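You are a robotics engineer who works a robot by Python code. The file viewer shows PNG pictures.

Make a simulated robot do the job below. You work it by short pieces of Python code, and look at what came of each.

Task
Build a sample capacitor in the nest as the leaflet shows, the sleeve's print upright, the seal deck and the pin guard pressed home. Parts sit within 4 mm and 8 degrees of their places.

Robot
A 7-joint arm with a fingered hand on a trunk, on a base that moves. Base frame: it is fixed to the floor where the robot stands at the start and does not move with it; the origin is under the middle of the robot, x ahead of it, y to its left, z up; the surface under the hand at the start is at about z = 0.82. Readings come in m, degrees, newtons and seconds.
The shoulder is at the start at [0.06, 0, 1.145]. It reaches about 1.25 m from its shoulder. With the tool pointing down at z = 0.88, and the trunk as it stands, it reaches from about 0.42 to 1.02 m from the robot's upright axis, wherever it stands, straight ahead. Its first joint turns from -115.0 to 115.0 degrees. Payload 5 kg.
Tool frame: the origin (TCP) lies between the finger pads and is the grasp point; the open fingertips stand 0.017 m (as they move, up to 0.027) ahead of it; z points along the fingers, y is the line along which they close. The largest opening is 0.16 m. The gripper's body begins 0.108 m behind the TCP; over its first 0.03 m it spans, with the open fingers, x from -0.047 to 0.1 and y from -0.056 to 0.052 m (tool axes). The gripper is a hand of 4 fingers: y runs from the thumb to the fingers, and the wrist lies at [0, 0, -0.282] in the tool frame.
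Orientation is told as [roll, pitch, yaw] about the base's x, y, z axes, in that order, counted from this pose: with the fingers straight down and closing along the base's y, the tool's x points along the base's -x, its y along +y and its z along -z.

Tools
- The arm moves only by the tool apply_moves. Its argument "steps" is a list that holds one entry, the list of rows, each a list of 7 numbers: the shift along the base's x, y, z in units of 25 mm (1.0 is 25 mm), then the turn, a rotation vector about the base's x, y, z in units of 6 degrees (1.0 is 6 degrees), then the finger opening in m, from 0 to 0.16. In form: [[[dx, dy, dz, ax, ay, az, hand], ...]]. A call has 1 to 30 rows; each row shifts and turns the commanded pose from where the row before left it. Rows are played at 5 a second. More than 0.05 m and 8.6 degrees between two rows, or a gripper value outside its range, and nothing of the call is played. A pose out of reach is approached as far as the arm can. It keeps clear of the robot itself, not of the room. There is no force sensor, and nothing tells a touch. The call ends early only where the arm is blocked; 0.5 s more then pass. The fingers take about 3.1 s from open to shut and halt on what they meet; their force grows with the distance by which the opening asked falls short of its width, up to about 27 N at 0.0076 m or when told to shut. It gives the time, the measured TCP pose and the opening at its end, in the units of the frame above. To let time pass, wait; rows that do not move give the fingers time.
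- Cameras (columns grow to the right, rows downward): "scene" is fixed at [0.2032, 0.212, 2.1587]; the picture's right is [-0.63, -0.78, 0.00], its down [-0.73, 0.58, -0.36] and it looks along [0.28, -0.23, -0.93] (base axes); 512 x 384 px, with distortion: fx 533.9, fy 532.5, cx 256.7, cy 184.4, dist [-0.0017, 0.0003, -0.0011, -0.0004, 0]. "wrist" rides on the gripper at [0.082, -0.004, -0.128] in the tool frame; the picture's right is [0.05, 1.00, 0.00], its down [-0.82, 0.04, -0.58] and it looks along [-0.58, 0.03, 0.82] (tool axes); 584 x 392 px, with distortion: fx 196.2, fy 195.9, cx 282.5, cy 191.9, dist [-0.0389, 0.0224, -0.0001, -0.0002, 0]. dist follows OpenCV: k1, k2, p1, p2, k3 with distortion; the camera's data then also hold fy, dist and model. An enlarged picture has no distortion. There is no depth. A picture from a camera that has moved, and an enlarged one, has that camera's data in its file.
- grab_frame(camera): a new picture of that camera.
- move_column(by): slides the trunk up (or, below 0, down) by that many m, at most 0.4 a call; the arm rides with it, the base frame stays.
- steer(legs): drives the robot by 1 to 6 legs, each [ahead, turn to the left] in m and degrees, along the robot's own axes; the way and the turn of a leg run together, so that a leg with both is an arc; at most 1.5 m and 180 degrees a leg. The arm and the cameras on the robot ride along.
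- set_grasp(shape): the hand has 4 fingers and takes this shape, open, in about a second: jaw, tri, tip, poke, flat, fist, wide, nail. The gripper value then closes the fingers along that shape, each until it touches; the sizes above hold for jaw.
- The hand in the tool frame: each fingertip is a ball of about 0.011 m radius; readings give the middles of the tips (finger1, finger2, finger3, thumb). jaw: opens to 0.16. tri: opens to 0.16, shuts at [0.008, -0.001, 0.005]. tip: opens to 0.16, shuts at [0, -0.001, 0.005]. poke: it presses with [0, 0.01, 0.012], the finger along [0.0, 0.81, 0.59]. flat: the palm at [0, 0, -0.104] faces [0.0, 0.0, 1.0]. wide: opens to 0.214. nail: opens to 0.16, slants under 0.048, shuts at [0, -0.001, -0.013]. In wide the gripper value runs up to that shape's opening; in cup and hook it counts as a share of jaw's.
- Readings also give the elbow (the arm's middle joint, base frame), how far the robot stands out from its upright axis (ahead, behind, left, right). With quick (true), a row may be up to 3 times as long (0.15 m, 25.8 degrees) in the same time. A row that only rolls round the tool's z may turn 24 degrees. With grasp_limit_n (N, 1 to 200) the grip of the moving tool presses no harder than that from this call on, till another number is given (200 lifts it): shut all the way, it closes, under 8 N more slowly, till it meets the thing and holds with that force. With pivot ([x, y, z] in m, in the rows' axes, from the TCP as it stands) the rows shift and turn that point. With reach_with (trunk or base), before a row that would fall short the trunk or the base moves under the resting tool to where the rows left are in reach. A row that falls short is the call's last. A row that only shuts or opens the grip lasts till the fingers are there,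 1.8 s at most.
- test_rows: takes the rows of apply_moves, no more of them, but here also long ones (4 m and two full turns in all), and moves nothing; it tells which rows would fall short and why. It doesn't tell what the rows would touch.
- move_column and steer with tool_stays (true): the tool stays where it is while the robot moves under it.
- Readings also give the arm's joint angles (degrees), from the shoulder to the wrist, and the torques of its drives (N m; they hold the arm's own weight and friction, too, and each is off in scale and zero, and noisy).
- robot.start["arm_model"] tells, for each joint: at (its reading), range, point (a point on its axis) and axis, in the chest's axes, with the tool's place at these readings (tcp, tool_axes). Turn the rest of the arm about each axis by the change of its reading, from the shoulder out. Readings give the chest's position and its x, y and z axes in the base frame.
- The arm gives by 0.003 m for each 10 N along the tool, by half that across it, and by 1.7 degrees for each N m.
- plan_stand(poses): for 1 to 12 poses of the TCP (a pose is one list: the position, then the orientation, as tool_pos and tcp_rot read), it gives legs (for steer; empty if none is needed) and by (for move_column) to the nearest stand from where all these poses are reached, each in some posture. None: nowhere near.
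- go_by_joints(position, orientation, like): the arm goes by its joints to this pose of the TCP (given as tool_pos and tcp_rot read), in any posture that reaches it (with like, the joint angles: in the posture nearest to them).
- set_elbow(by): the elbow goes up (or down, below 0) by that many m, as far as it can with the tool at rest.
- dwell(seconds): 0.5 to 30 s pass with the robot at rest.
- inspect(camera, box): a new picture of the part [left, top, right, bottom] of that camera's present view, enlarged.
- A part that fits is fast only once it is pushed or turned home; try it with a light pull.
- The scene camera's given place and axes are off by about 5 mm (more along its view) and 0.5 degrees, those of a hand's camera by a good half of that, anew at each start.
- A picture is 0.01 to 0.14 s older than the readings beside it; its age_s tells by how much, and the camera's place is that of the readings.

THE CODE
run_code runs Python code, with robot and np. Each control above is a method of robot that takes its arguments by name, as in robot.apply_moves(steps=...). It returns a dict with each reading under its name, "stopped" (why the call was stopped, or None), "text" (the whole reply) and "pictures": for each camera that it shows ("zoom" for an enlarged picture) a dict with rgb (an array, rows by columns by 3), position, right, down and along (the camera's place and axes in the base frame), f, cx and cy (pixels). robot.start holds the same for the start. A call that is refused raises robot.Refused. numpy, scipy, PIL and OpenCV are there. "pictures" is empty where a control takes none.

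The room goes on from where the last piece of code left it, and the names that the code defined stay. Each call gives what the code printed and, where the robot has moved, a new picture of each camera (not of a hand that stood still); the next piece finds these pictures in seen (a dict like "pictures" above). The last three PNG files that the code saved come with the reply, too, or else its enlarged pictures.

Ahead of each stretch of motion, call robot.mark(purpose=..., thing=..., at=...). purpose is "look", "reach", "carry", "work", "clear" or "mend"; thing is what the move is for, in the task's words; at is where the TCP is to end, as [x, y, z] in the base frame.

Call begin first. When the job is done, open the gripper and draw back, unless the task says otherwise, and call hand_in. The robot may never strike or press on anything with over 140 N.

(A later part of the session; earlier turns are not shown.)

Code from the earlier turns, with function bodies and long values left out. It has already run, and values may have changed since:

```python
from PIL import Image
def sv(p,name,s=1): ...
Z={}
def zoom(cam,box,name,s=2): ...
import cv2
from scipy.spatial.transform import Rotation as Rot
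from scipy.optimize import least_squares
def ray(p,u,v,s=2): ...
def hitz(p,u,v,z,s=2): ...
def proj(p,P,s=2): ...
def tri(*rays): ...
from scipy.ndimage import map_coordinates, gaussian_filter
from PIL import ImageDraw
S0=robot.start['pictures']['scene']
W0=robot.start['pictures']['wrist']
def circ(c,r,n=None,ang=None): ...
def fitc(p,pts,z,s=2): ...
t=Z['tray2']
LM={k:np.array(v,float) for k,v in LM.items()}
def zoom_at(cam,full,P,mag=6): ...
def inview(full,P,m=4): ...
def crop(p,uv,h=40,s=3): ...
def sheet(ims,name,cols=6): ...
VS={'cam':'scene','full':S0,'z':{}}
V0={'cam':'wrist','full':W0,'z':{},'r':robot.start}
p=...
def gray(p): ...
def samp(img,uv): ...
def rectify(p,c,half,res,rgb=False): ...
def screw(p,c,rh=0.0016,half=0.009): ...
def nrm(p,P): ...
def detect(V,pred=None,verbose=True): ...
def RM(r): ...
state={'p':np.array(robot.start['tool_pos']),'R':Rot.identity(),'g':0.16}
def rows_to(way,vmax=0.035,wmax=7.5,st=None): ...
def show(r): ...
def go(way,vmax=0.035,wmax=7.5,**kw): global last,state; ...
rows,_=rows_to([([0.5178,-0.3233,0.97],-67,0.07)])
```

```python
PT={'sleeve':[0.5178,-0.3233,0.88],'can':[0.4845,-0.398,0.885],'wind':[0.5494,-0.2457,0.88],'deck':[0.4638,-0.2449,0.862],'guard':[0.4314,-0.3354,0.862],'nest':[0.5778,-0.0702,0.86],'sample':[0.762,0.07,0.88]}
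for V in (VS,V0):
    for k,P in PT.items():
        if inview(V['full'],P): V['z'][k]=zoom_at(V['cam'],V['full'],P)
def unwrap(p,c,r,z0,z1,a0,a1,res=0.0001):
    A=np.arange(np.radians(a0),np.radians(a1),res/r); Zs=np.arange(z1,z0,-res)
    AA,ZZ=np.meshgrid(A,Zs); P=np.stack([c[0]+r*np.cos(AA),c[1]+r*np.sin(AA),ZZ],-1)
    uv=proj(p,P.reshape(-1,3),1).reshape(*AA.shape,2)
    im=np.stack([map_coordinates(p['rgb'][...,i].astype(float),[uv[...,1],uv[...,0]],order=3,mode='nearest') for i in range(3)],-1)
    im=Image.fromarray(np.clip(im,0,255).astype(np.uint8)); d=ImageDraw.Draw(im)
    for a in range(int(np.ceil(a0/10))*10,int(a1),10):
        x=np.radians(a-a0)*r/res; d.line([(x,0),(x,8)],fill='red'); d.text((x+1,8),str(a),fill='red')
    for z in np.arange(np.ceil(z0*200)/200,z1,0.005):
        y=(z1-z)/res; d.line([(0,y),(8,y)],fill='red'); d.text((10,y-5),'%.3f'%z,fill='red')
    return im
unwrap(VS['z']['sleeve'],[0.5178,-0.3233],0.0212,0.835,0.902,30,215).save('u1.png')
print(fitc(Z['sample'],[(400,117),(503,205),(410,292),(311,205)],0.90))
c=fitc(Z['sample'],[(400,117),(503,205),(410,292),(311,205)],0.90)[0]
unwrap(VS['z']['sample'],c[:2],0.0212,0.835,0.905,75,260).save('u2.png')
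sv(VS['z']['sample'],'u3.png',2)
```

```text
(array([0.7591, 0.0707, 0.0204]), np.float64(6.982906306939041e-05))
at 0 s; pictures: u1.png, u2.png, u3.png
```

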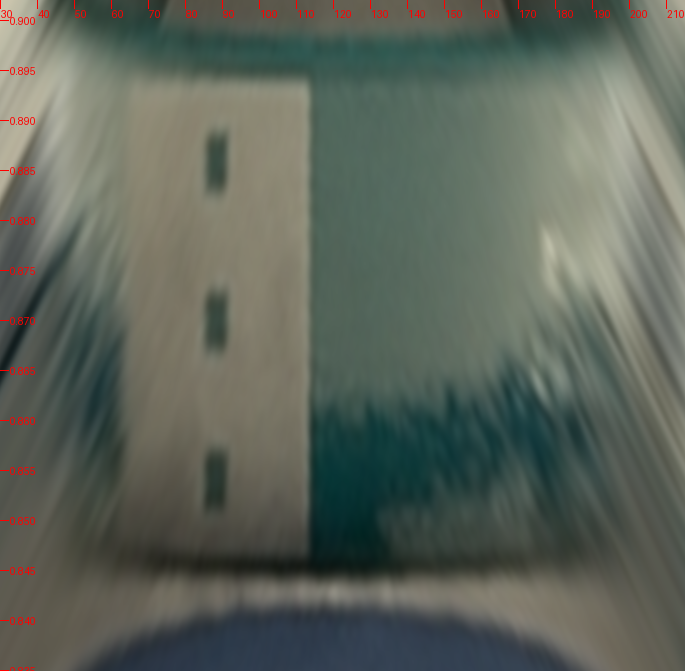

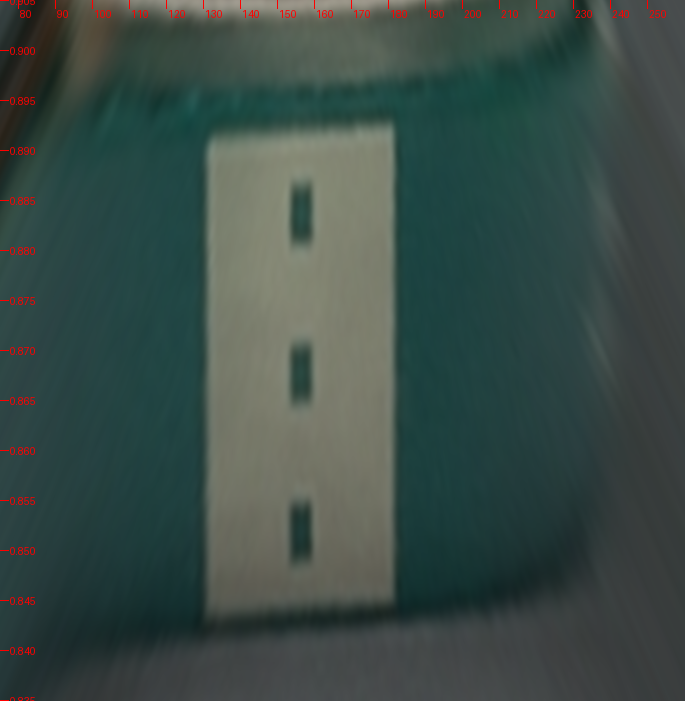

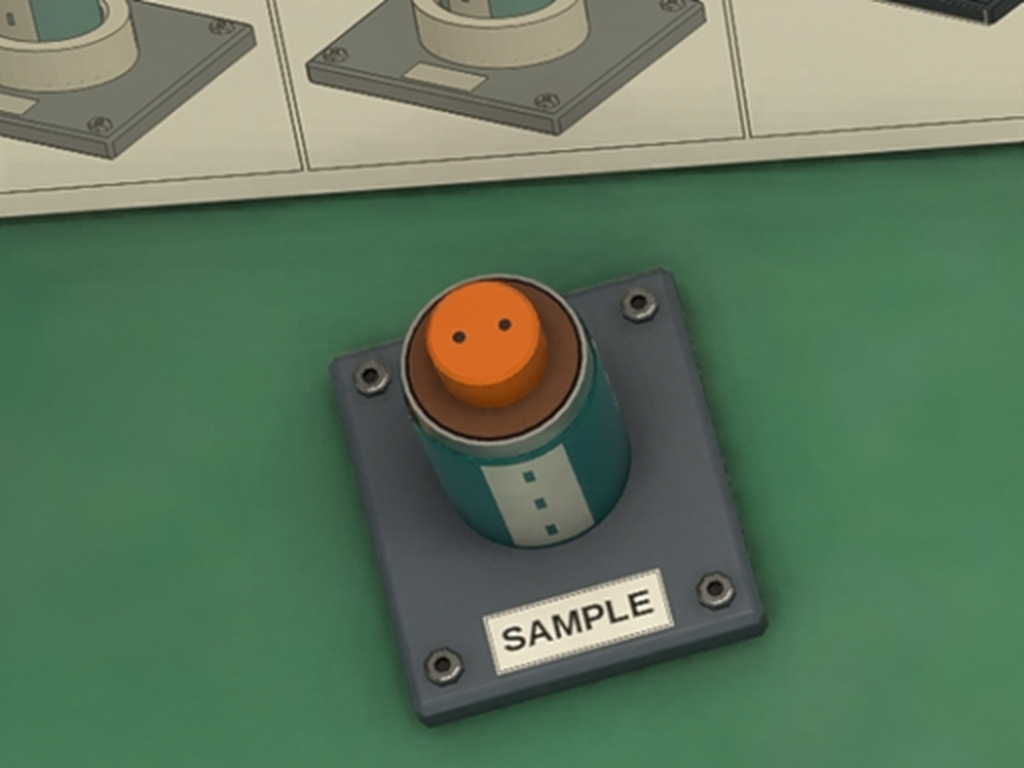

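```python
robot.mark(purpose='reach',thing='sleeve',at=[0.5178,-0.3233,0.90])
r=robot.set_grasp(shape='tip'); show(r)
r=go([([0.5178,-0.3233,0.955],-70,0.066,10)])
```

```text
stopped None
time 0.9
tool_pos [0.6156, -0.3594, 1.1189]
tcp_rot [0.0, 0.0, 0.0]
finger_gap 0.1599
fingertips [[0.0303, 0.1215, -0.0119], [0.0, 0.0899, 0.0073], [-0.03, 0.1229, -0.0118], [0.0001, -0.0925, 0.0037]]
joint angles [48.1, 24.4, 20.1, 95.7, -9.3, 61.5, -115.3]
joint torques [0.88, -33.6, 2.75, -11.2, 0.31, 0.25, 0.11]
stopped None
time 3.4
tool_pos [0.5162, -0.324, 0.9549]
tcp_rot [0.2, 0.2, -70.0]
finger_gap 0.0722
fingertips [[0.0301, 0.1214, -0.0109], [0.0002, 0.0459, 0.0056], [-0.0303, 0.1217, -0.0105], [0.0011, -0.0491, 0.0041]]
joint angles [38.5, 24.9, 3.5, 118.4, -2.0, 36.8, -53.8]
joint torques [1.15, -31.18, 1.03, -8.76, 0.28, 0.17, 0.08]
at 4 s; pictures: scene, wrist
```

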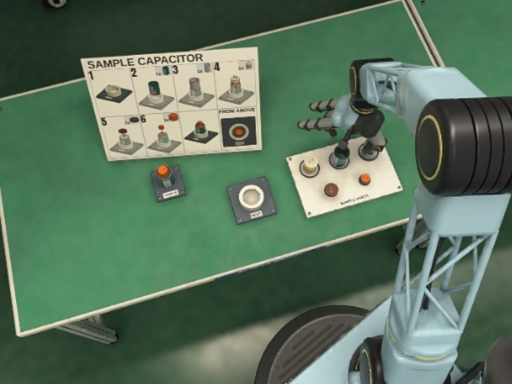

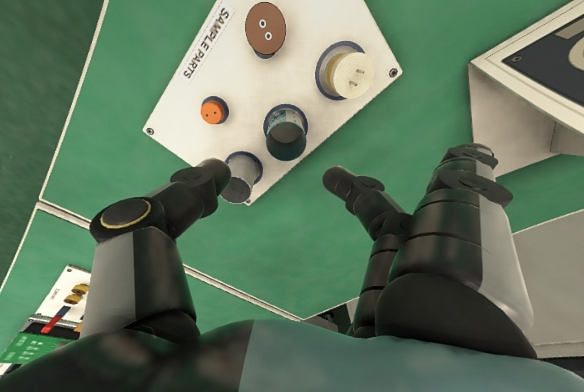

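```python
def newview(keys,cam='wrist',extra={}):
    r=robot.grab_frame(camera=cam); full=r['pictures'][cam]
    V={'cam':cam,'full':full,'z':{},'r':r}
    for k in keys:
        P=LM[k] if k in LM else PT[k]
        if inview(full,P): V['z'][k]=zoom_at(cam,full,P)
    for k,P in extra.items():
        if inview(full,P): V['z'][k]=zoom_at(cam,full,P)
    return V
V1=newview(list(LM)+list(PT)); print(V1['r']['text']); print(V1['z'].keys())
detect(V1)
sheet([Image.fromarray(V1['z'][k]['rgb']) for k in('sleeve','can','wind','deck','guard')],'a.png',2)
zoom('scene',[295,75,385,170],'hand')
```

```text
taken
dict_keys(['tBL', 'tBR', 'tFR', 'sleeve', 'can', 'wind', 'deck', 'guard'])
tBL [ 0.5986 -0.217   0.8436] 1.79 0.043 4.5 True
tBR [ 0.5025 -0.447   0.8475] 1.57 0.274 1.7 False
tFR [ 0.36   -0.3908  0.8465] 1.56 0.283 1.6 False
at 4 s; pictures: a.png, hand.png
```

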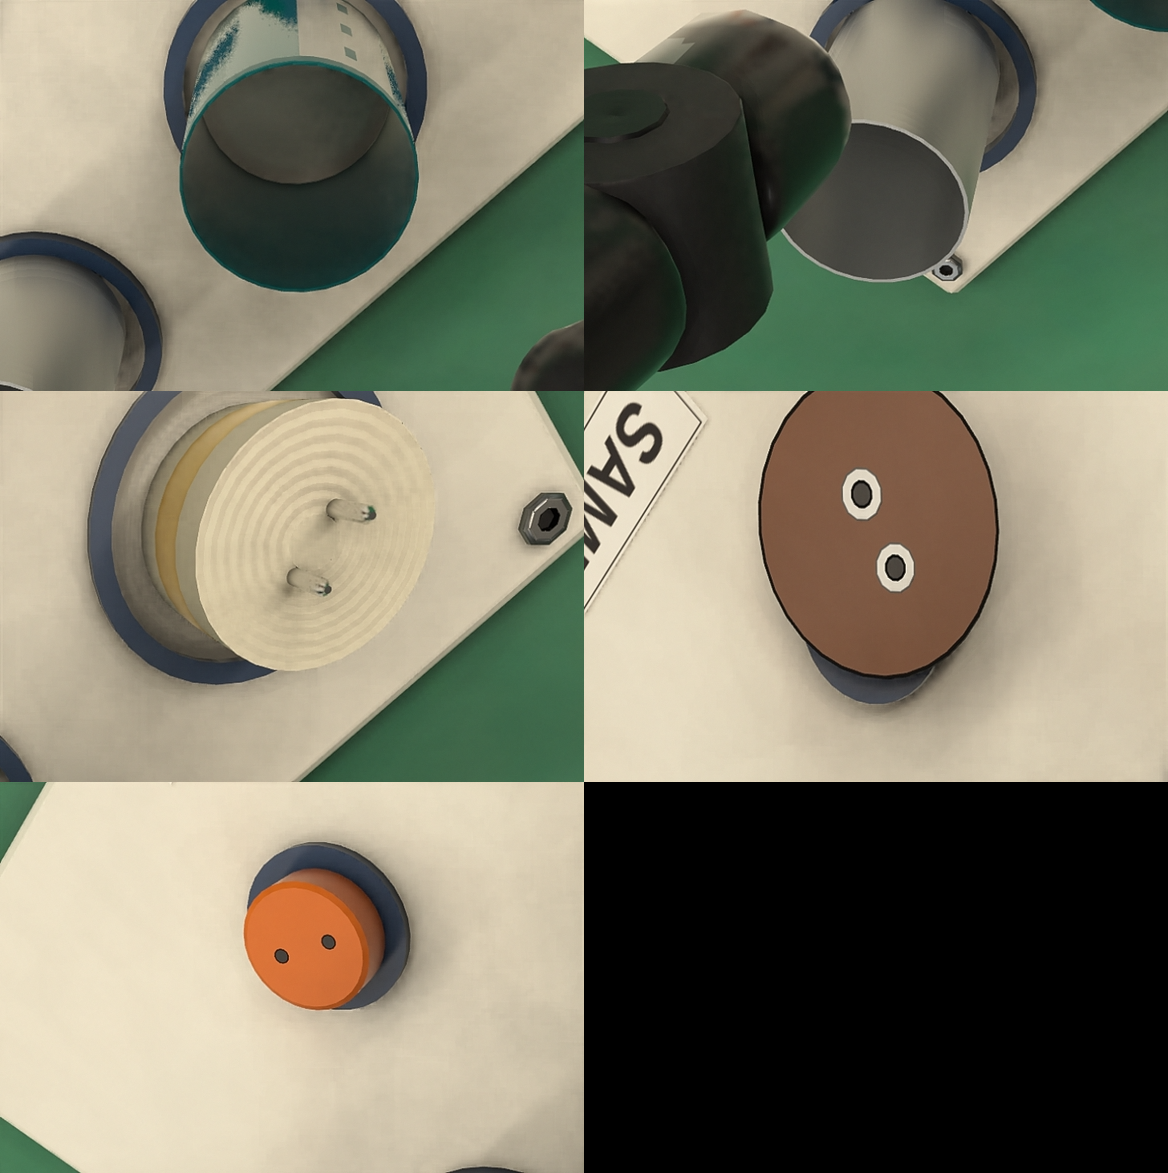

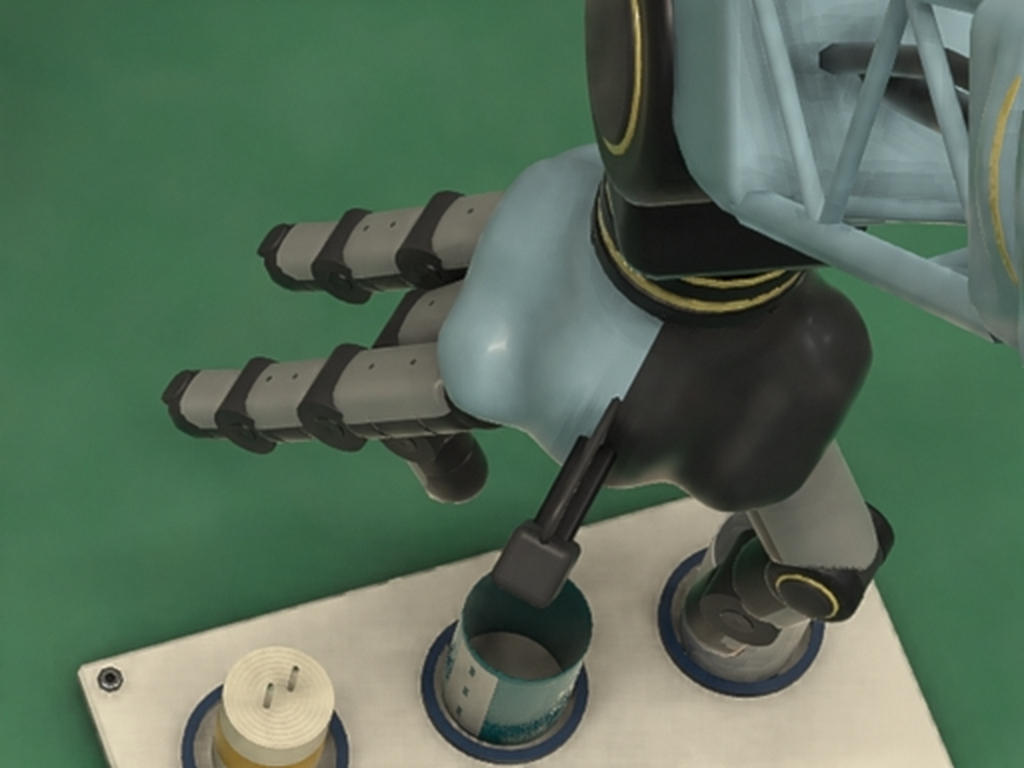

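```python
def chanimg(p,ch):
    a=p['rgb'].astype(float)
    if ch=='g': return np.sqrt(a.mean(2))
    if ch=='r': return np.sqrt(a[...,0])
    if ch=='b': return np.sqrt(a[...,2])
    if ch=='rb': return np.sqrt(a[...,0])-np.sqrt(a[...,2])
    if ch=='rg': return np.sqrt(a[...,0])-np.sqrt(a[...,1])
def edges(p,c,r,pol,ch='g',rngs=(0.0015,0.0006,0.0004),arcs=None,step=4,ming=0.0,fixr=False):
    G=chanimg(p,ch); c=np.array(c,float); H,W=G.shape
    A=np.arange(0,360,step) if arcs is None else np.concatenate([np.arange(a,b,step) for a,b in arcs])
    for rng in rngs:
        pts=[];gs=[]
        for t in np.radians(A):
            d=np.array([np.cos(t),np.sin(t),0]); rs=r+np.arange(-rng,rng,0.00002)
            uv=proj(p,c+np.outer(rs,d),1)
            if uv.min()<1 or uv[:,0].max()>W-2 or uv[:,1].max()>H-2: continue
            pr=samp(G,uv); gr=np.gradient(gaussian_filter(pr,3)); gr=np.abs(gr) if pol==0 else gr*pol
            i=gr.argmax()
            if i<2 or i>len(rs)-3 or gr[i]<=ming: continue
            w=np.clip(gr-0.6*gr[i],0,None); w[np.abs(np.arange(len(w))-i)>15]=0
            pts.append(c+d*(w@rs)/w.sum()); gs.append(gr[i])
        pts=np.array(pts)
        f=(lambda q:(np.linalg.norm(pts[:,:2]-q[:2],axis=1)-(r if fixr else q[2]))*1000)
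        s=least_squares(f,[*c[:2],r],loss='cauchy',f_scale=0.1,x_scale=0.001)
        c[:2]=s.x[:2]; r=r if fixr else s.x[2]
    ok=np.abs(s.fun)<0.25
    return {'c':c,'r':r,'pts':pts[ok],'n':nrm(p,pts[ok]),'sd':s.fun[ok].std(),'frac':ok.sum()/len(A)}
def ov(p,es,s=2):
    im=Image.fromarray(p['rgb']).resize((p['rgb'].shape[1]*s,p['rgb'].shape[0]*s),Image.BICUBIC); d=ImageDraw.Draw(im)
    for e in es:
        P=e['pts'] if isinstance(e,dict) else e
        for u,v in proj(p,P,s): d.ellipse([u-1,v-1,u+1,v+1],fill='red')
    return im
def addc(V,name,zk,z,r,pol,ch='g',pts=None,c=None,s=1,**kw):
    p=V['z'][zk]
    if pts is not None:
        if len(pts)==1: c=hitz(p,*pts[0],z,s)
        else: q,_=fitc(p,pts,z,s); c=[q[0],q[1],z]; r=q[2]
    else: c=[c[0],c[1],z]
    e=edges(p,c,r,pol,ch,**kw); e['zk']=zk; V.setdefault('circ',{})[name]=e
    print(name,e['c'],'r %.2f sd %.3f frac %.2f'%(e['r']*1000,e['sd'],e['frac'])); return e
sm=dict(rngs=(0.0007,0.0004),step=15)
addc(V1,'sleeve','sleeve',0.896,0.021,1,'r',pts=[(300,60),(419,172),(300,292),(180,180)])
addc(V1,'can','can',0.903,0.0193,1,'g',pts=[(880-584,126),(964-584,213),(880-584,278),(800-584,247)],rngs=(0.0008,0.0004))
addc(V1,'deck','deck',0.862,0.018,-1,'r',pts=[(761-584,520-391),(996-584,520-391),(885-584,675-391),(815-584,395-391)],rngs=(0.0008,0.0004))
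addc(V1,'dh1','deck',0.862,0.0013,1,pts=[(861-584,494-391)],**sm);addc(V1,'dh2','deck',0.862,0.0013,1,pts=[(895-584,567-391)],**sm)
addc(V1,'gh1','guard',0.865,0.0013,1,'r',pts=[(328,942-782)],**sm);addc(V1,'gh2','guard',0.865,0.0013,1,'r',pts=[(281,956-782)],**sm)
addc(V1,'wind','wind',0.89,0.0178,0,'g',pts=[(196,560-391),(290,670-391),(360,399-391),(436,500-391)],rngs=(0.0008,0.0004))
addc(VS,'sleeve','sleeve',0.8957,0.0212,1,'r',c=[0.5178,-0.3233],rngs=(0.001,0.0007))
addc(VS,'can','can',0.903,0.0187,1,'g',c=[0.4840,-0.3982],rngs=(0.001,0.0007))
addc(VS,'deck','deck',0.862,0.018,-1,'r',c=[0.4638,-0.2449],rngs=(0.001,0.0007))
addc(VS,'dh1','deck',0.862,0.0013,1,c=[0.4599,-0.2418],**sm);addc(VS,'dh2','deck',0.862,0.0013,1,c=[0.4678,-0.248],**sm)
addc(VS,'gh1','guard',0.865,0.0013,1,'r',c=[0.4356,-0.3327],**sm);addc(VS,'gh2','guard',0.865,0.0013,1,'r',c=[0.4277,-0.3387],**sm)
addc(VS,'wind','wind',0.89,0.0178,0,'g',c=[0.5494,-0.2457],rngs=(0.001,0.0007))
addc(VS,'nest','nest',0.864,0.0318,-1,'g',c=[0.5779,-0.0702],rngs=(0.001,0.0007))
addc(V0,'sleeve','sleeve',0.8957,0.0212,1,'r',c=[0.5177,-0.3234],rngs=(0.001,0.0005))
addc(V0,'can','can',0.903,0.019,1,'g',c=[0.4854,-0.3969],rngs=(0.001,0.0005))
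addc(V0,'wind','wind',0.89,0.0178,0,'g',c=[0.5493,-0.246],rngs=(0.001,0.0005))
addc(V0,'nest','nest',0.864,0.0318,-1,'g',c=[0.576,-0.0693],rngs=(0.002,0.0007))
for nm,V in(('1',V1),('S',VS),('0',V0)):
    ks=sorted(set(e['zk'] for e in V['circ'].values()))
    sheet([ov(V['z'][k],[e for e in V['circ'].values() if e['zk']==k],1) for k in ks],'o%s.png'%nm,3)
```

```text
sleeve [ 0.5156 -0.3155  0.896 ] r 20.29 sd 0.039 frac 0.99
can [ 0.4835 -0.3872  0.903 ] r 18.16 sd 0.066 frac 0.87
deck [ 0.4625 -0.2387  0.862 ] r 17.66 sd 0.029 frac 0.82
dh1 [ 0.4587 -0.2357  0.862 ] r 1.56 sd 0.008 frac 1.00
dh2 [ 0.4663 -0.2417  0.862 ] r 1.56 sd 0.012 frac 1.00
gh1 [ 0.4371 -0.3252  0.865 ] r 1.30 sd 0.016 frac 1.00
gh2 [ 0.4297 -0.331   0.865 ] r 1.30 sd 0.015 frac 1.00
wind [ 0.5463 -0.2395  0.89  ] r 17.37 sd 0.059 frac 1.00
sleeve [ 0.5177 -0.3234  0.8957] r 20.97 sd 0.094 frac 0.80
can [ 0.4841 -0.3981  0.903 ] r 18.88 sd 0.068 frac 1.00
deck [ 0.4636 -0.2445  0.862 ] r 17.91 sd 0.104 frac 0.98
dh1 [ 0.4599 -0.2418  0.862 ] r 1.48 sd 0.059 frac 1.00
dh2 [ 0.4677 -0.248   0.862 ] r 1.52 sd 0.055 frac 1.00
gh1 [ 0.4354 -0.3326  0.865 ] r 1.20 sd 0.031 frac 1.00
gh2 [ 0.4276 -0.3387  0.865 ] r 1.20 sd 0.036 frac 1.00
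wind [ 0.5495 -0.2458  0.89  ] r 17.86 sd 0.098 frac 0.96
nest [ 0.5779 -0.07    0.864 ] r 31.84 sd 0.075 frac 1.00
sleeve [ 0.5185 -0.3236  0.8957] r 20.65 sd 0.044 frac 0.98
can [ 0.4857 -0.3972  0.903 ] r 18.58 sd 0.032 frac 0.64
wind [ 0.5494 -0.2461  0.89  ] r 17.57 sd 0.071 frac 0.99
nest [ 0.5771 -0.0704  0.864 ] r 31.57 sd 0.070 frac 0.99
at 4 s; pictures: o1.png, oS.png, o0.png
```

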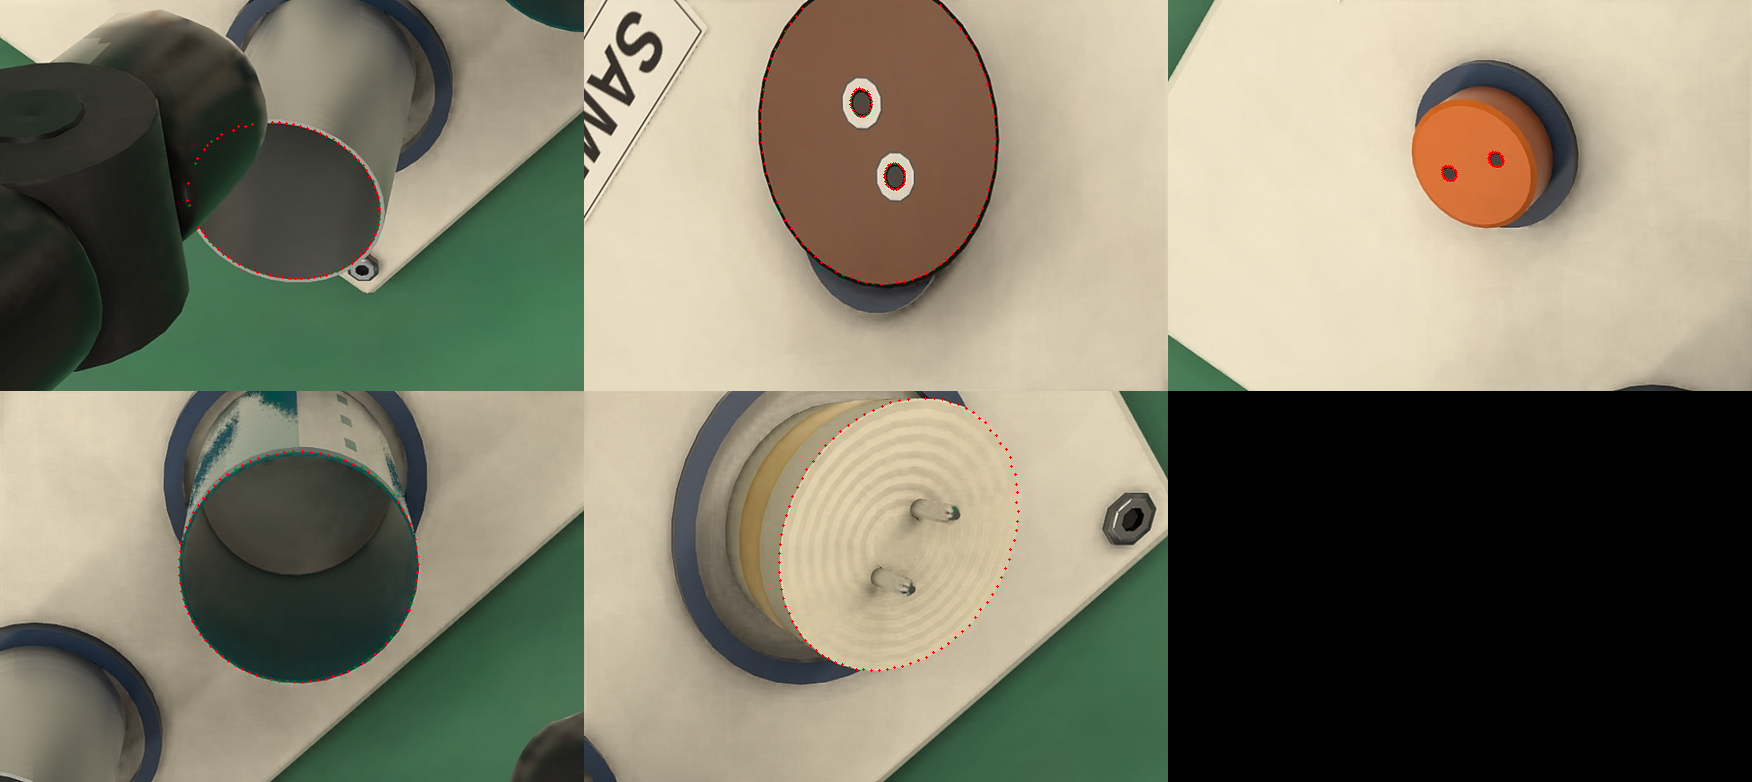

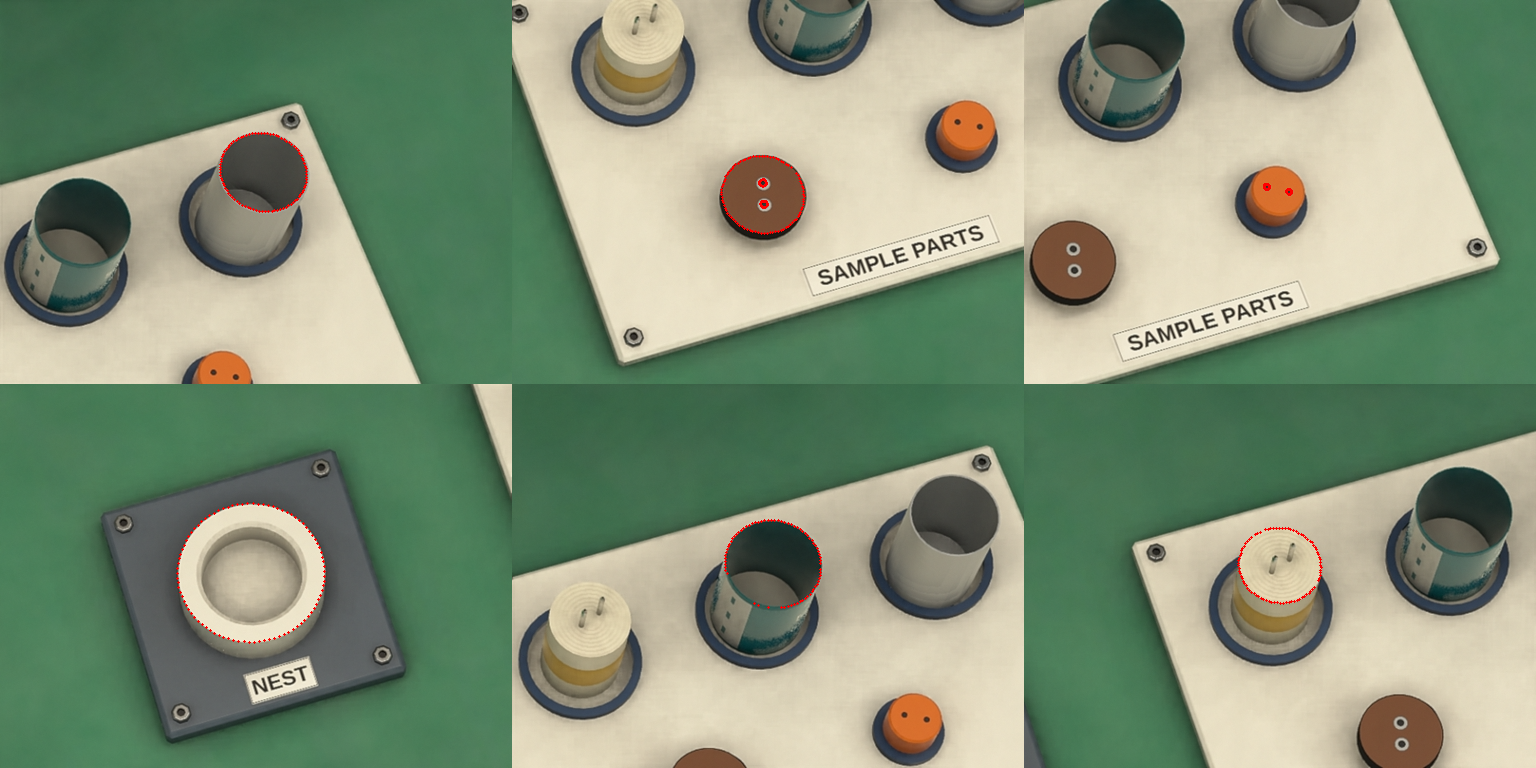

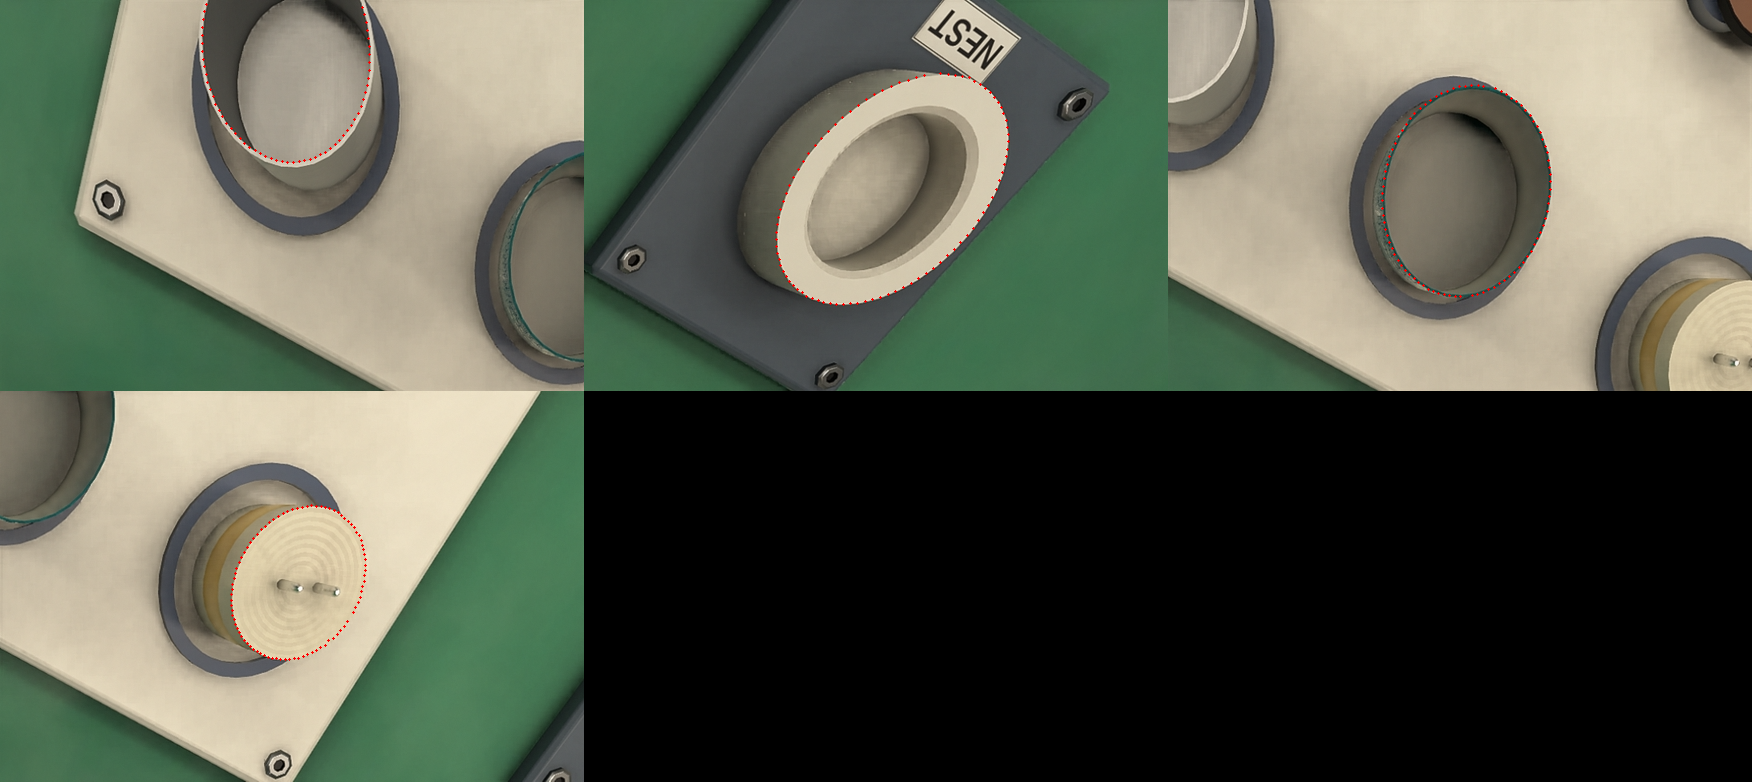

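```python
guess={'tBR':hitz(V1['z']['can'],946-584,270,0.8475,1),'tBL':np.array([0.5986,-0.217,0.8436]),'tFR':LM['tFR']+[0.004,0.010,0]}
detect(V1,pred=lambda k:guess[k])
def camR(p): 
    M=np.stack([p['right'],p['down'],p['along']],1); return Rot.from_matrix(M).as_matrix()
GROUP={'nFR':'n','nFL':'n','nBR':'n','nBL':'n','tBL':'t','tBR':'t','tFL':'t','tFR':'t','sFR':'s','sFL':'s','sBR':'s','sBL':'s','dh1':'d','dh2':'d','gh1':'g','gh2':'g'}
X={k:v.copy() for k,v in LM.items()}; RAD={}
def BA(views,sp=0.0004,sr=0.1,sf=0.002,verbose=True):
    global CAL
    obs=[];rob=[]
    for i,V in enumerate(views):
        for k,n in V.get('obs',{}).items(): obs.append((i,k,n))
        for k,e in V.get('circ',{}).items():
            p=V['z'][e['zk']]; obs.append((i,k,nrm(p,e['c'])[0])); X.setdefault(k,e['c'].copy())
            if e['r']>0.008 and e['frac']>0.6 and V['cam']=='wrist':
                rob.append((i,k,e['r']/((e['c']-p['position'])@p['along']))); RAD.setdefault(k,e['r'])
    keys=sorted(set(o[1] for o in obs)); rk=sorted(set(o[1] for o in rob)); nv=len(views)
    def unpack(x):
        return x[:7],x[7:14],x[14:14+6*nv].reshape(nv,6),dict(zip(keys,x[14+6*nv:14+6*nv+3*len(keys)].reshape(-1,3))),dict(zip(rk,x[14+6*nv+3*len(keys):]))
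    R0=[camR(V['full']) for V in views]
    def cams(x):
        w,s,dv,P,rr=unpack(x); out=[]
        for V,d,Rc in zip(views,dv,R0):
            c=w if V['cam']=='wrist' else s
            R=Rc@Rot.from_rotvec(c[3:6]).as_matrix(); t=V['full']['position']+Rc@c[:3]
            if V['cam']=='wrist':
                tcp=t+R@np.array([0,0,0.152]); Q=Rot.from_rotvec(d[3:]).as_matrix(); R=Q@R; t=tcp+Q@(t-tcp)+d[:3]
            out.append((R,t,1+c[6]))
        return out
    def f(x,det=False):
        w,s,dv,P,rr=unpack(x); C=cams(x); res=[]; D=[]
        for i,k,n in obs:
            R,t,fs=C[i]; q=R.T@(P[k]-t); e=(fs*q[:2]/q[2]-n)*q[2]
            sg=0.00012 if views[i]['cam']=='scene' else 0.00004+0.0002*np.linalg.norm(q)
            res+=list(e/sg); D.append((i,k,e*1000))
        for i,k,a in rob:
            R,t,fs=C[i]; q=R.T@(P[k]-t); res.append((a*q[2]/fs-rr[k])/0.00008)
        if det: return D
        res+=list(w[:3]/0.003)+list(w[3:6]/np.radians(0.3))+[w[6]/sf]+list(s[:3]/0.006)+list(s[3:6]/np.radians(0.5))+[s[6]/sf]
        res+=list((dv[:,:3]/sp).ravel())+list((dv[:,3:]/np.radians(sr)).ravel())
        for g in set(GROUP.values()):
            zs=np.array([P[k][2] for k in keys if GROUP.get(k)==g])
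            if len(zs)>1: res+=list((zs-zs.mean())/0.00005)
        for k in keys: res+=list((P[k]-X[k])/0.05)
        return np.array(res)
    x0=np.concatenate([np.zeros(14+6*nv),np.concatenate([X[k] for k in keys]),[RAD[k] for k in rk]])
    s=least_squares(f,x0,x_scale=0.001,loss='soft_l1',f_scale=2,max_nfev=60)
    w,sc,dv,P,rr=unpack(s.x); X.update({k:v.copy() for k,v in P.items()}); RAD.update(rr); CAL={'wrist':w,'scene':sc}
    sd=np.sqrt(np.diag(np.linalg.inv(s.jac.T@s.jac))); sw,_,_,sP,_=unpack(sd)
    for V,c in zip(views,cams(s.x)): V['pose']=c
    if verbose:
        print('cost',s.cost,'n',len(s.fun)-len(s.x))
        print('wrist',w[:3]*1000,np.degrees(w[3:6]),w[6],'+-',sw[:3]*1000);print('scene',sc[:3]*1000,np.degrees(sc[3:6]),sc[6])
        for V,d in zip(views,dv):
            if V['cam']=='wrist': print(' view',d[:3]*1000,np.degrees(d[3:]))
        for k in keys: print(k,P[k],'+-',np.round(sP[k]*1000,1),round(rr[k]*1000,2) if k in rr else '')
        print('big',[(i,k,np.round(e,2)) for i,k,e in f(s.x,True) if np.linalg.norm(e)>0.2])
BA([VS,V0,V1])
```

```text
tBL [ 0.5986 -0.217   0.8436] 1.79 0.043 5.1 True
tBR [ 0.5075 -0.4414  0.8475] 1.67 0.06 7.7 True
tFR [ 0.3633 -0.3847  0.8465] 1.74 0.047 7.1 True
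cost 5.3533923296518875 n 107
wrist [3.6106 3.0062 1.5776] [-0.0164 -0.0658 -0.1184] -0.00020279527129085187 +- [0.7812 1.8188 2.3963]
scene [-4.8558 -1.9369  0.3465] [-0.1999 -0.0308 -0.1712] -4.836795330284148e-05
 view [-0.0388  0.0746  0.0343] [-0.0111  0.0263  0.0843]
 view [ 0.0159 -0.0912 -0.0292] [-0.0233  0.0024 -0.083 ]
can [ 0.4879 -0.3952  0.8956] +- [0.9 0.9 3.2] 18.99
deck [ 0.4663 -0.2404  0.8567] +- [0.8 0.8 3.3] 18.11
dh1 [ 0.4625 -0.2373  0.8576] +- [0.8 0.8 3.2] 
dh2 [ 0.4703 -0.2435  0.8576] +- [0.8 0.8 3.2] 
gh1 [ 0.4392 -0.3308  0.855 ] +- [0.9 0.9 3.3] 
gh2 [ 0.4313 -0.3369  0.855 ] +- [0.9 0.9 3.3] 
nBL [ 0.6394 -0.0391  0.8407] +- [1.2 1.  3.3] 
nBR [ 0.6055 -0.1242  0.8407] +- [0.9 0.8 3.3] 
nFL [ 0.5544 -0.0051  0.8407] +- [1.3 1.1 3.3] 
nFR [ 0.5205 -0.0902  0.8407] +- [1.  0.9 3.3] 
nest [ 0.58   -0.0646  0.8602] +- [1.1 0.9 3.3] 31.87
sBL [0.7999 0.0953 0.8408] +- [1.9 1.7 3.3] 
sBR [0.7771 0.038  0.8408] +- [1.6 1.5 3.3] 
sFL [0.7334 0.1218 0.8408] +- [1.9 1.6 3.3] 
sFR [0.7105 0.0643 0.8408] +- [1.6 1.4 3.3] 
sleeve [ 0.5212 -0.3199  0.8892] +- [0.7 0.7 3.2] 21.07
tBL [ 0.6055 -0.2183  0.8383] +- [0.7 0.6 3.3] 
tBR [ 0.5127 -0.4514  0.8383] +- [1.1 0.9 3.3] 
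tFL [ 0.4558 -0.1589  0.8383] +- [0.9 0.9 3.3] 
tFR [ 0.3629 -0.3918  0.8383] +- [1.2 1.2 3.3] 
wind [ 0.5525 -0.2413  0.8849] +- [0.6 0.6 3.2] 17.85
big []
at 4 s; pictures: none, as the robot has not moved
```

```python
T0=np.diag([-1.,1,-1])
def toolR(r): return RM(r).as_matrix()@T0
def cal(p,V=None):
    """picture with corrected pose"""
    q=dict(p)
    if V is not None and 'pose' in V: R,t,fs=V['pose']
    else:
        cam='scene' if p['position'][2]>2 else 'wrist'; c=CAL[cam]; Rc=camR(p)
        R=Rc@Rot.from_rotvec(c[3:6]).as_matrix(); t=p['position']+Rc@c[:3]; fs=1+c[6]
    q.update(position=t,right=R[:,0],down=R[:,1],along=R[:,2],f=p['f']*fs)
    if 'fy' in p: q['fy']=p['fy']*fs
    return q
def tips(r): return np.array(r['tool_pos'])+np.array(r['fingertips'])@toolR(r).T
def sphere_outline(p,c,r):
    d=c-p['position']; L=np.linalg.norm(d); d/=L
    return circ(c-d*r*r/L,r*np.sqrt(1-r*r/L/L),d,np.radians(np.arange(0,360,6)))
rr=V1['r']; print(rr.keys())
r=robot.dwell(seconds=0.5) if False else None
print(seen['wrist']['position'],V1['full']['position'],last['tool_pos'])
tp=tips(last); ims=[]
for i in (1,3,0):
    p=zoom_at('wrist',V1['full'],tp[i]); V1['z']['tip%d'%i]=p; pc=cal(p)
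    ims.append(ov(pc,[sphere_outline(pc,tp[i],0.011),tp[i][None]],1))
sheet(ims,'a.png',2)
```

```text
dict_keys(['stopped', 'text', 'taken', 'pictures'])
[ 0.4834 -0.2507  1.0845] [ 0.4834 -0.2507  1.0845] [0.5162, -0.324, 0.9549]
at 4 s; pictures: a.png
```

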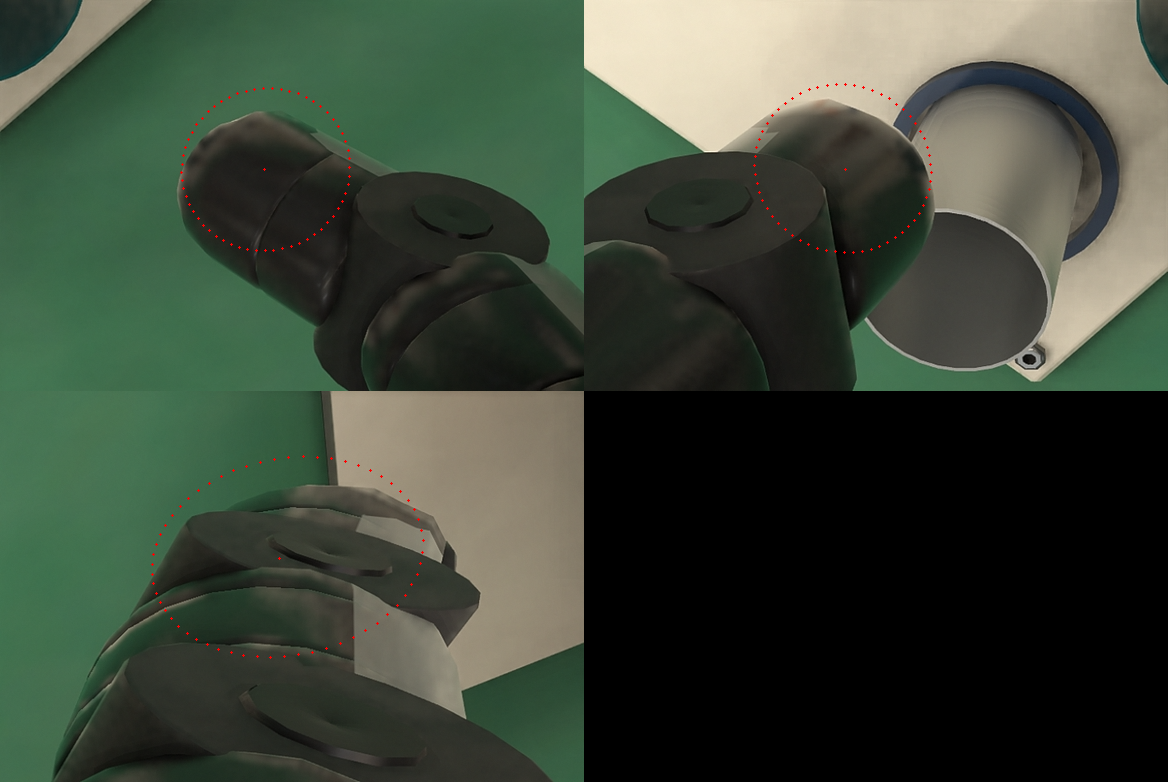

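```python
Rt0=toolR(robot.start); MOUNT_R=Rt0.T@camR(W0); MOUNT_t=Rt0.T@(W0['position']-np.array(robot.start['tool_pos']))
print(MOUNT_t)
def tool_from(p):
    R=camR(p)@MOUNT_R.T; t=p['position']-R@MOUNT_t
    return t,Rot.from_matrix(R@T0.T).as_euler('xyz',degrees=True)
print(tool_from(V1['full']))
print(last['text'])
print(robot.test_rows(steps=[[[0,0,0,0,0,0,0.066]]]))
```

```text
[ 0.082  -0.0049 -0.1283]
(array([ 0.5166, -0.3253,  0.9559]), array([  0.1292,   0.2178, -69.6939]))
time: 3.4
tool_pos: [0.5162, -0.324, 0.9549]
tcp_rot: [0.2, 0.2, -70.0]
finger_gap: 0.0722
shape: tip
fingertips: [[0.0301, 0.1214, -0.0109], [0.0002, 0.0459, 0.0056], [-0.0303, 0.1217, -0.0105], [0.0011, -0.0491, 0.0041]]
joint angles: [38.5, 24.9, 3.5, 118.4, -2.0, 36.8, -53.8]
joint torques: [1.15, -31.18, 1.03, -8.76, 0.28, 0.17, 0.08]
elbow: [0.2583, -0.1538, 1.5782]
joints allow a turn about the tool's z of: [280.0, -170.0]
trunk travel left (down, up): [-0.5, 0.49]
robot x, y, heading: [0.0036, -0.001, -0.2]
stands out: [0.657, 0.31, 0.35, 0.392]
chest position: [-0.001, 0.0001, 1.1457]
chest axes: [[1.0, 0.0, 0.0001], [0.0, 1.0, 0.0], [-0.0001, 0.0, 1.0]]
{'stopped': None, 'text': 'every row is in reach\nfingertips at the last pose, as now bent (base frame): [[0.621, -0.254, 0.966], [0.559, -0.308, 0.949], [0.641, -0.31, 0.966], [0.472, -0.34, 0.95]]', 'every row is in reach': '', 'fingertips at the last pose, as now bent (base frame)': [[0.621, -0.254, 0.966], [0.559, -0.308, 0.949], [0.641, -0.31, 0.966], [0.472, -0.34, 0.95]], 'pictures': {}}
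at 4 s; pictures: scene, wrist
```

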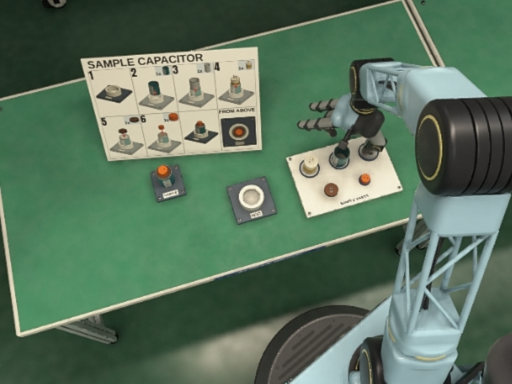

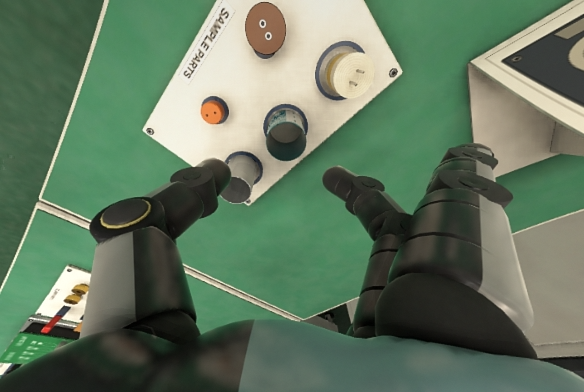

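```python
robot.mark(purpose='reach',thing='sleeve',at=[0.5218,-0.3192,0.879])
r=go([([0.5218,-0.3192,0.905],-70,0.060,3),([0.5218,-0.3192,0.879],-70,0.058,3),([0.5218,-0.3192,0.879],-70,0.058,1)])
PT['sleeve']=X['sleeve']; PT['can']=X['can'];PT['wind']=X['wind'];PT['deck']=X['deck'];PT['guard']=(X['gh1']+X['gh2'])/2
for k in LM: LM[k]=X[k].copy()
```

```text
stopped None
time 5.2
tool_pos [0.5201, -0.3176, 0.8776]
tcp_rot [0.1, 0.2, -69.7]
finger_gap 0.0586
fingertips [[0.0299, 0.123, -0.0132], [0.0008, 0.0402, 0.0059], [-0.0303, 0.1221, -0.0131], [0.0, -0.042, 0.003]]
joint angles [37.2, 32.3, 2.9, 119.3, -2.8, 28.5, -52.5]
joint torques [1.35, -34.42, 1.11, -7.08, 0.31, 0.02, 0.05]
at 5 s; pictures: scene, wrist
```

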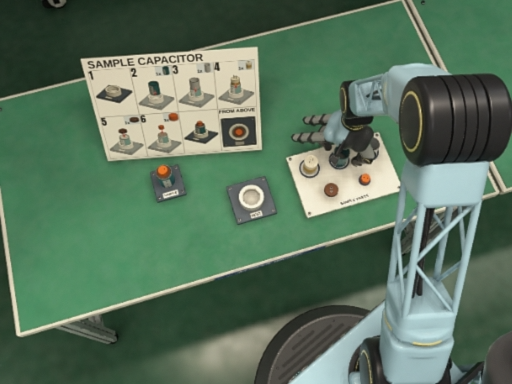

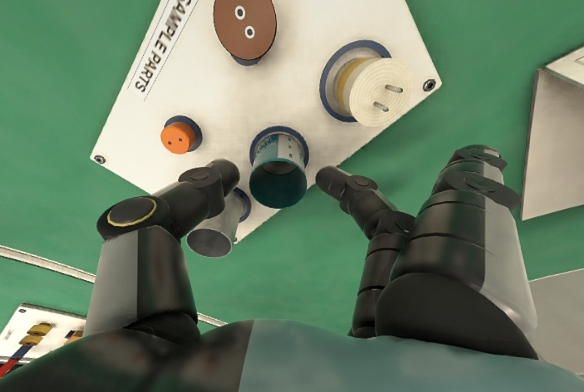

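```python
SPEC={'sleeve':(1,'r',0.02107),'can':(1,'g',0.019),'deck':(-1,'r',0.0181),'wind':(0,'g',0.01785),'nest':(-1,'g',0.03187),
'dh1':(1,'g',0.0016),'dh2':(1,'g',0.0016),'gh1':(1,'r',0.00135),'gh2':(1,'r',0.00135)}
ZK={'dh1':'deck','dh2':'deck','gh1':'guard','gh2':'guard'}
def coarse(p,c,r,pol,ch,half=0.004,res=0.0002):
    G=chanimg(p,ch); G=gaussian_filter(G,1.0); A=np.radians(np.arange(0,360,8)); D=np.stack([np.cos(A),np.sin(A),0*A],1)
    g=np.arange(-half,half+1e-9,res); O=np.stack(np.meshgrid(g,g,[0.]),-1).reshape(-1,1,3)+c
    a=samp(G,proj(p,(O+D*(r+0.0003)).reshape(-1,3),1)); b=samp(G,proj(p,(O+D*(r-0.0003)).reshape(-1,3),1))
    d=(a-b).reshape(len(O),-1); d=np.abs(d) if pol==0 else d*pol
    sc=np.tanh(d/1.0).mean(1); return O[sc.argmax(),0]
def cview(keys,cam='wrist',extra={}):
    r=robot.grab_frame(camera=cam); full=r['pictures'][cam]; fc=cal(full)
    V={'cam':cam,'full':full,'z':{},'obs':{},'circ':{}}
    for k in keys:
        P=LM[k] if k in LM else PT[k]
        if inview(fc,P): V['z'][k]=zoom_at(cam,fc,P,6 if k in LM or cam=='scene' or k=='guard' else (4.5 if k!='nest' else 3.5))
    for k,P in extra.items():
        if inview(fc,P): V['z'][k]=zoom_at(cam,fc,P,5)
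    for k,p in V['z'].items():
        if k in LM:
            pc=cal(p); c,rr,sd,sc=screw(pc,X[k],half=0.007); ok=sd<0.12 and sc>2.5 and 0.0014<rr<0.002
            print(k,np.round((c-X[k])*1000,2),round(sd,3),round(sc,1),ok)
            if ok: V['obs'][k]=nrm(pc,c)[0]
    if cam=='wrist': print('tool',*tool_from(full))
    return V
def autoc(V,name,zk=None,spec=None,c=None,**kw):
    zk=zk or ZK.get(name,name)
    if zk not in V['z']: return
    pol,ch,r=spec or SPEC[name]; p=V['z'][zk]; pc=cal(p); c=X[name] if c is None else np.array(c,float)
    c1=coarse(pc,c,r,pol,ch,half=kw.pop('half',0.003))
    kk=dict(rngs=(0.0006,0.0004),step=15) if r<0.004 else dict(rngs=(0.0009,0.0005,0.0004)); kk.update(kw)
    e=edges(pc,c1,r,pol,ch,**kk)
    print(name,e['c'],np.round((e['c']-c)*1000,2),'r %.2f sd %.3f frac %.2f'%(e['r']*1000,e['sd'],e['frac']))
    # express in the nominal camera frame
    Rn,Rc=camR(p),camR(pc); back=lambda P:(np.atleast_2d(P)-pc['position'])@Rc@Rn.T+p['position']
    e2=dict(e,c=back(e['c'])[0],pts=back(e['pts']),zk=zk,cw=e['c'])
    if e['frac']>0.5: V['circ'][name]=e2
    return e2
def ovs(V,name='a.png',s=1,cols=2):
    ks=sorted(set(e['zk'] for e in V['circ'].values()))
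    sheet([ov(V['z'][k],[e for e in V['circ'].values() if e['zk']==k],s) for k in ks],name,cols)
V2=cview(['tBL','tFR','sleeve','can','wind','deck','guard'])
for k in ('sleeve','can','wind','dh1','dh2','gh1','gh2'): autoc(V2,k)
ovs(V2)
VIEWS=[VS,V0,V1,V2]; BA(VIEWS,0.0007,0.15)
tp=tips(last); ims=[]
for i in (3,1):
    p=zoom_at('wrist',V2['full'],tp[i]); V2['z']['tip%d'%i]=p; pc=cal(p)
    t,e=tool_from(p); tq=tips(dict(last,tool_pos=t,tcp_rot=e))
    ims.append(ov(pc,[sphere_outline(pc,tq[i],0.011),tq[i][None]],1))
sheet(ims,'b.png',2)
```

```text
tBL [-1.75 -0.33  0.  ] 0.046 4.8 True
tFR [1.69 2.1  0.  ] 0.053 6.4 True
tool [ 0.5214 -0.3196  0.8765] [  0.1171   0.2187 -69.606 ]
sleeve [ 0.5204 -0.3186  0.8892] [-0.86  1.33  0.  ] r 20.66 sd 0.054 frac 1.00
can [ 0.4876 -0.3919  0.8956] [-0.27  3.32  0.  ] r 18.57 sd 0.042 frac 1.00
wind [ 0.5509 -0.2413  0.8849] [-1.55 -0.07  0.  ] r 17.48 sd 0.067 frac 0.97
dh1 [ 0.4627 -0.2375  0.8576] [ 0.22 -0.17  0.  ] r 1.58 sd 0.009 frac 1.00
dh2 [ 0.4704 -0.2436  0.8576] [ 0.09 -0.06  0.  ] r 1.57 sd 0.010 frac 1.00
gh1 [ 0.4398 -0.3294  0.855 ] [0.62 1.34 0.  ] r 1.35 sd 0.018 frac 1.00
gh2 [ 0.4321 -0.3355  0.855 ] [0.75 1.43 0.  ] r 1.35 sd 0.023 frac 1.00
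cost 8.068535168116941 n 128
wrist [3.1727 2.1278 2.0705] [-0.0135 -0.083  -0.1327] 7.860431055295714e-05 +- [0.9567 1.8768 2.4331]
scene [-5.9104  0.8015 -3.4387] [-0.1628 -0.0116 -0.1826] -0.0006111758022180811
 view [-0.1097  0.1625  0.0341] [-0.0034  0.0357  0.0986]
 view [-0.146  -0.1452 -1.0012] [-0.046  -0.0308 -0.0814]
 view [ 0.2351 -0.0921  0.8974] [ 0.0025  0.0677 -0.0113]
can [ 0.4871 -0.396   0.8925] +- [1.1 1.1 3.3] 19.1
deck [ 0.4654 -0.2402  0.8535] +- [1.  1.  3.3] 18.21
dh1 [ 0.4616 -0.2372  0.8544] +- [1.  1.  3.3] 
dh2 [ 0.4694 -0.2434  0.8544] +- [1.  1.  3.3] 
gh1 [ 0.4381 -0.3311  0.8517] +- [1.1 1.1 3.3] 
gh2 [ 0.4303 -0.3373  0.8517] +- [1.1 1.1 3.3] 
nBL [ 0.6394 -0.0379  0.8374] +- [1.3 1.2 3.4] 
nBR [ 0.6053 -0.1234  0.8374] +- [1.1 1.  3.4] 
nFL [ 0.5539 -0.0037  0.8374] +- [1.5 1.3 3.4] 
nFR [ 0.5198 -0.0892  0.8374] +- [1.2 1.1 3.4] 
nest [ 0.5797 -0.0635  0.8571] +- [1.2 1.1 3.3] 32.04
sBL [0.8007 0.0973 0.8375] +- [2.  1.9 3.4] 
sBR [0.7778 0.0396 0.8375] +- [1.8 1.7 3.4] 
sFL [0.7339 0.1239 0.8375] +- [2.  1.8 3.4] 
sFR [0.7109 0.0661 0.8375] +- [1.8 1.6 3.4] 
sleeve [ 0.5207 -0.3202  0.8863] +- [0.9 0.9 3.3] 21.17
tBL [ 0.6053 -0.218   0.835 ] +- [0.9 0.9 3.4] 
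tBR [ 0.5121 -0.4524  0.835 ] +- [1.2 1.2 3.4] 
tFL [ 0.4548 -0.1582  0.835 ] +- [1.1 1.1 3.4] 
tFR [ 0.3615 -0.3925  0.835 ] +- [1.4 1.4 3.4] 
wind [ 0.552  -0.2411  0.8818] +- [0.9 0.8 3.3] 17.94
big []
at 5 s; pictures: a.png, b.png
```

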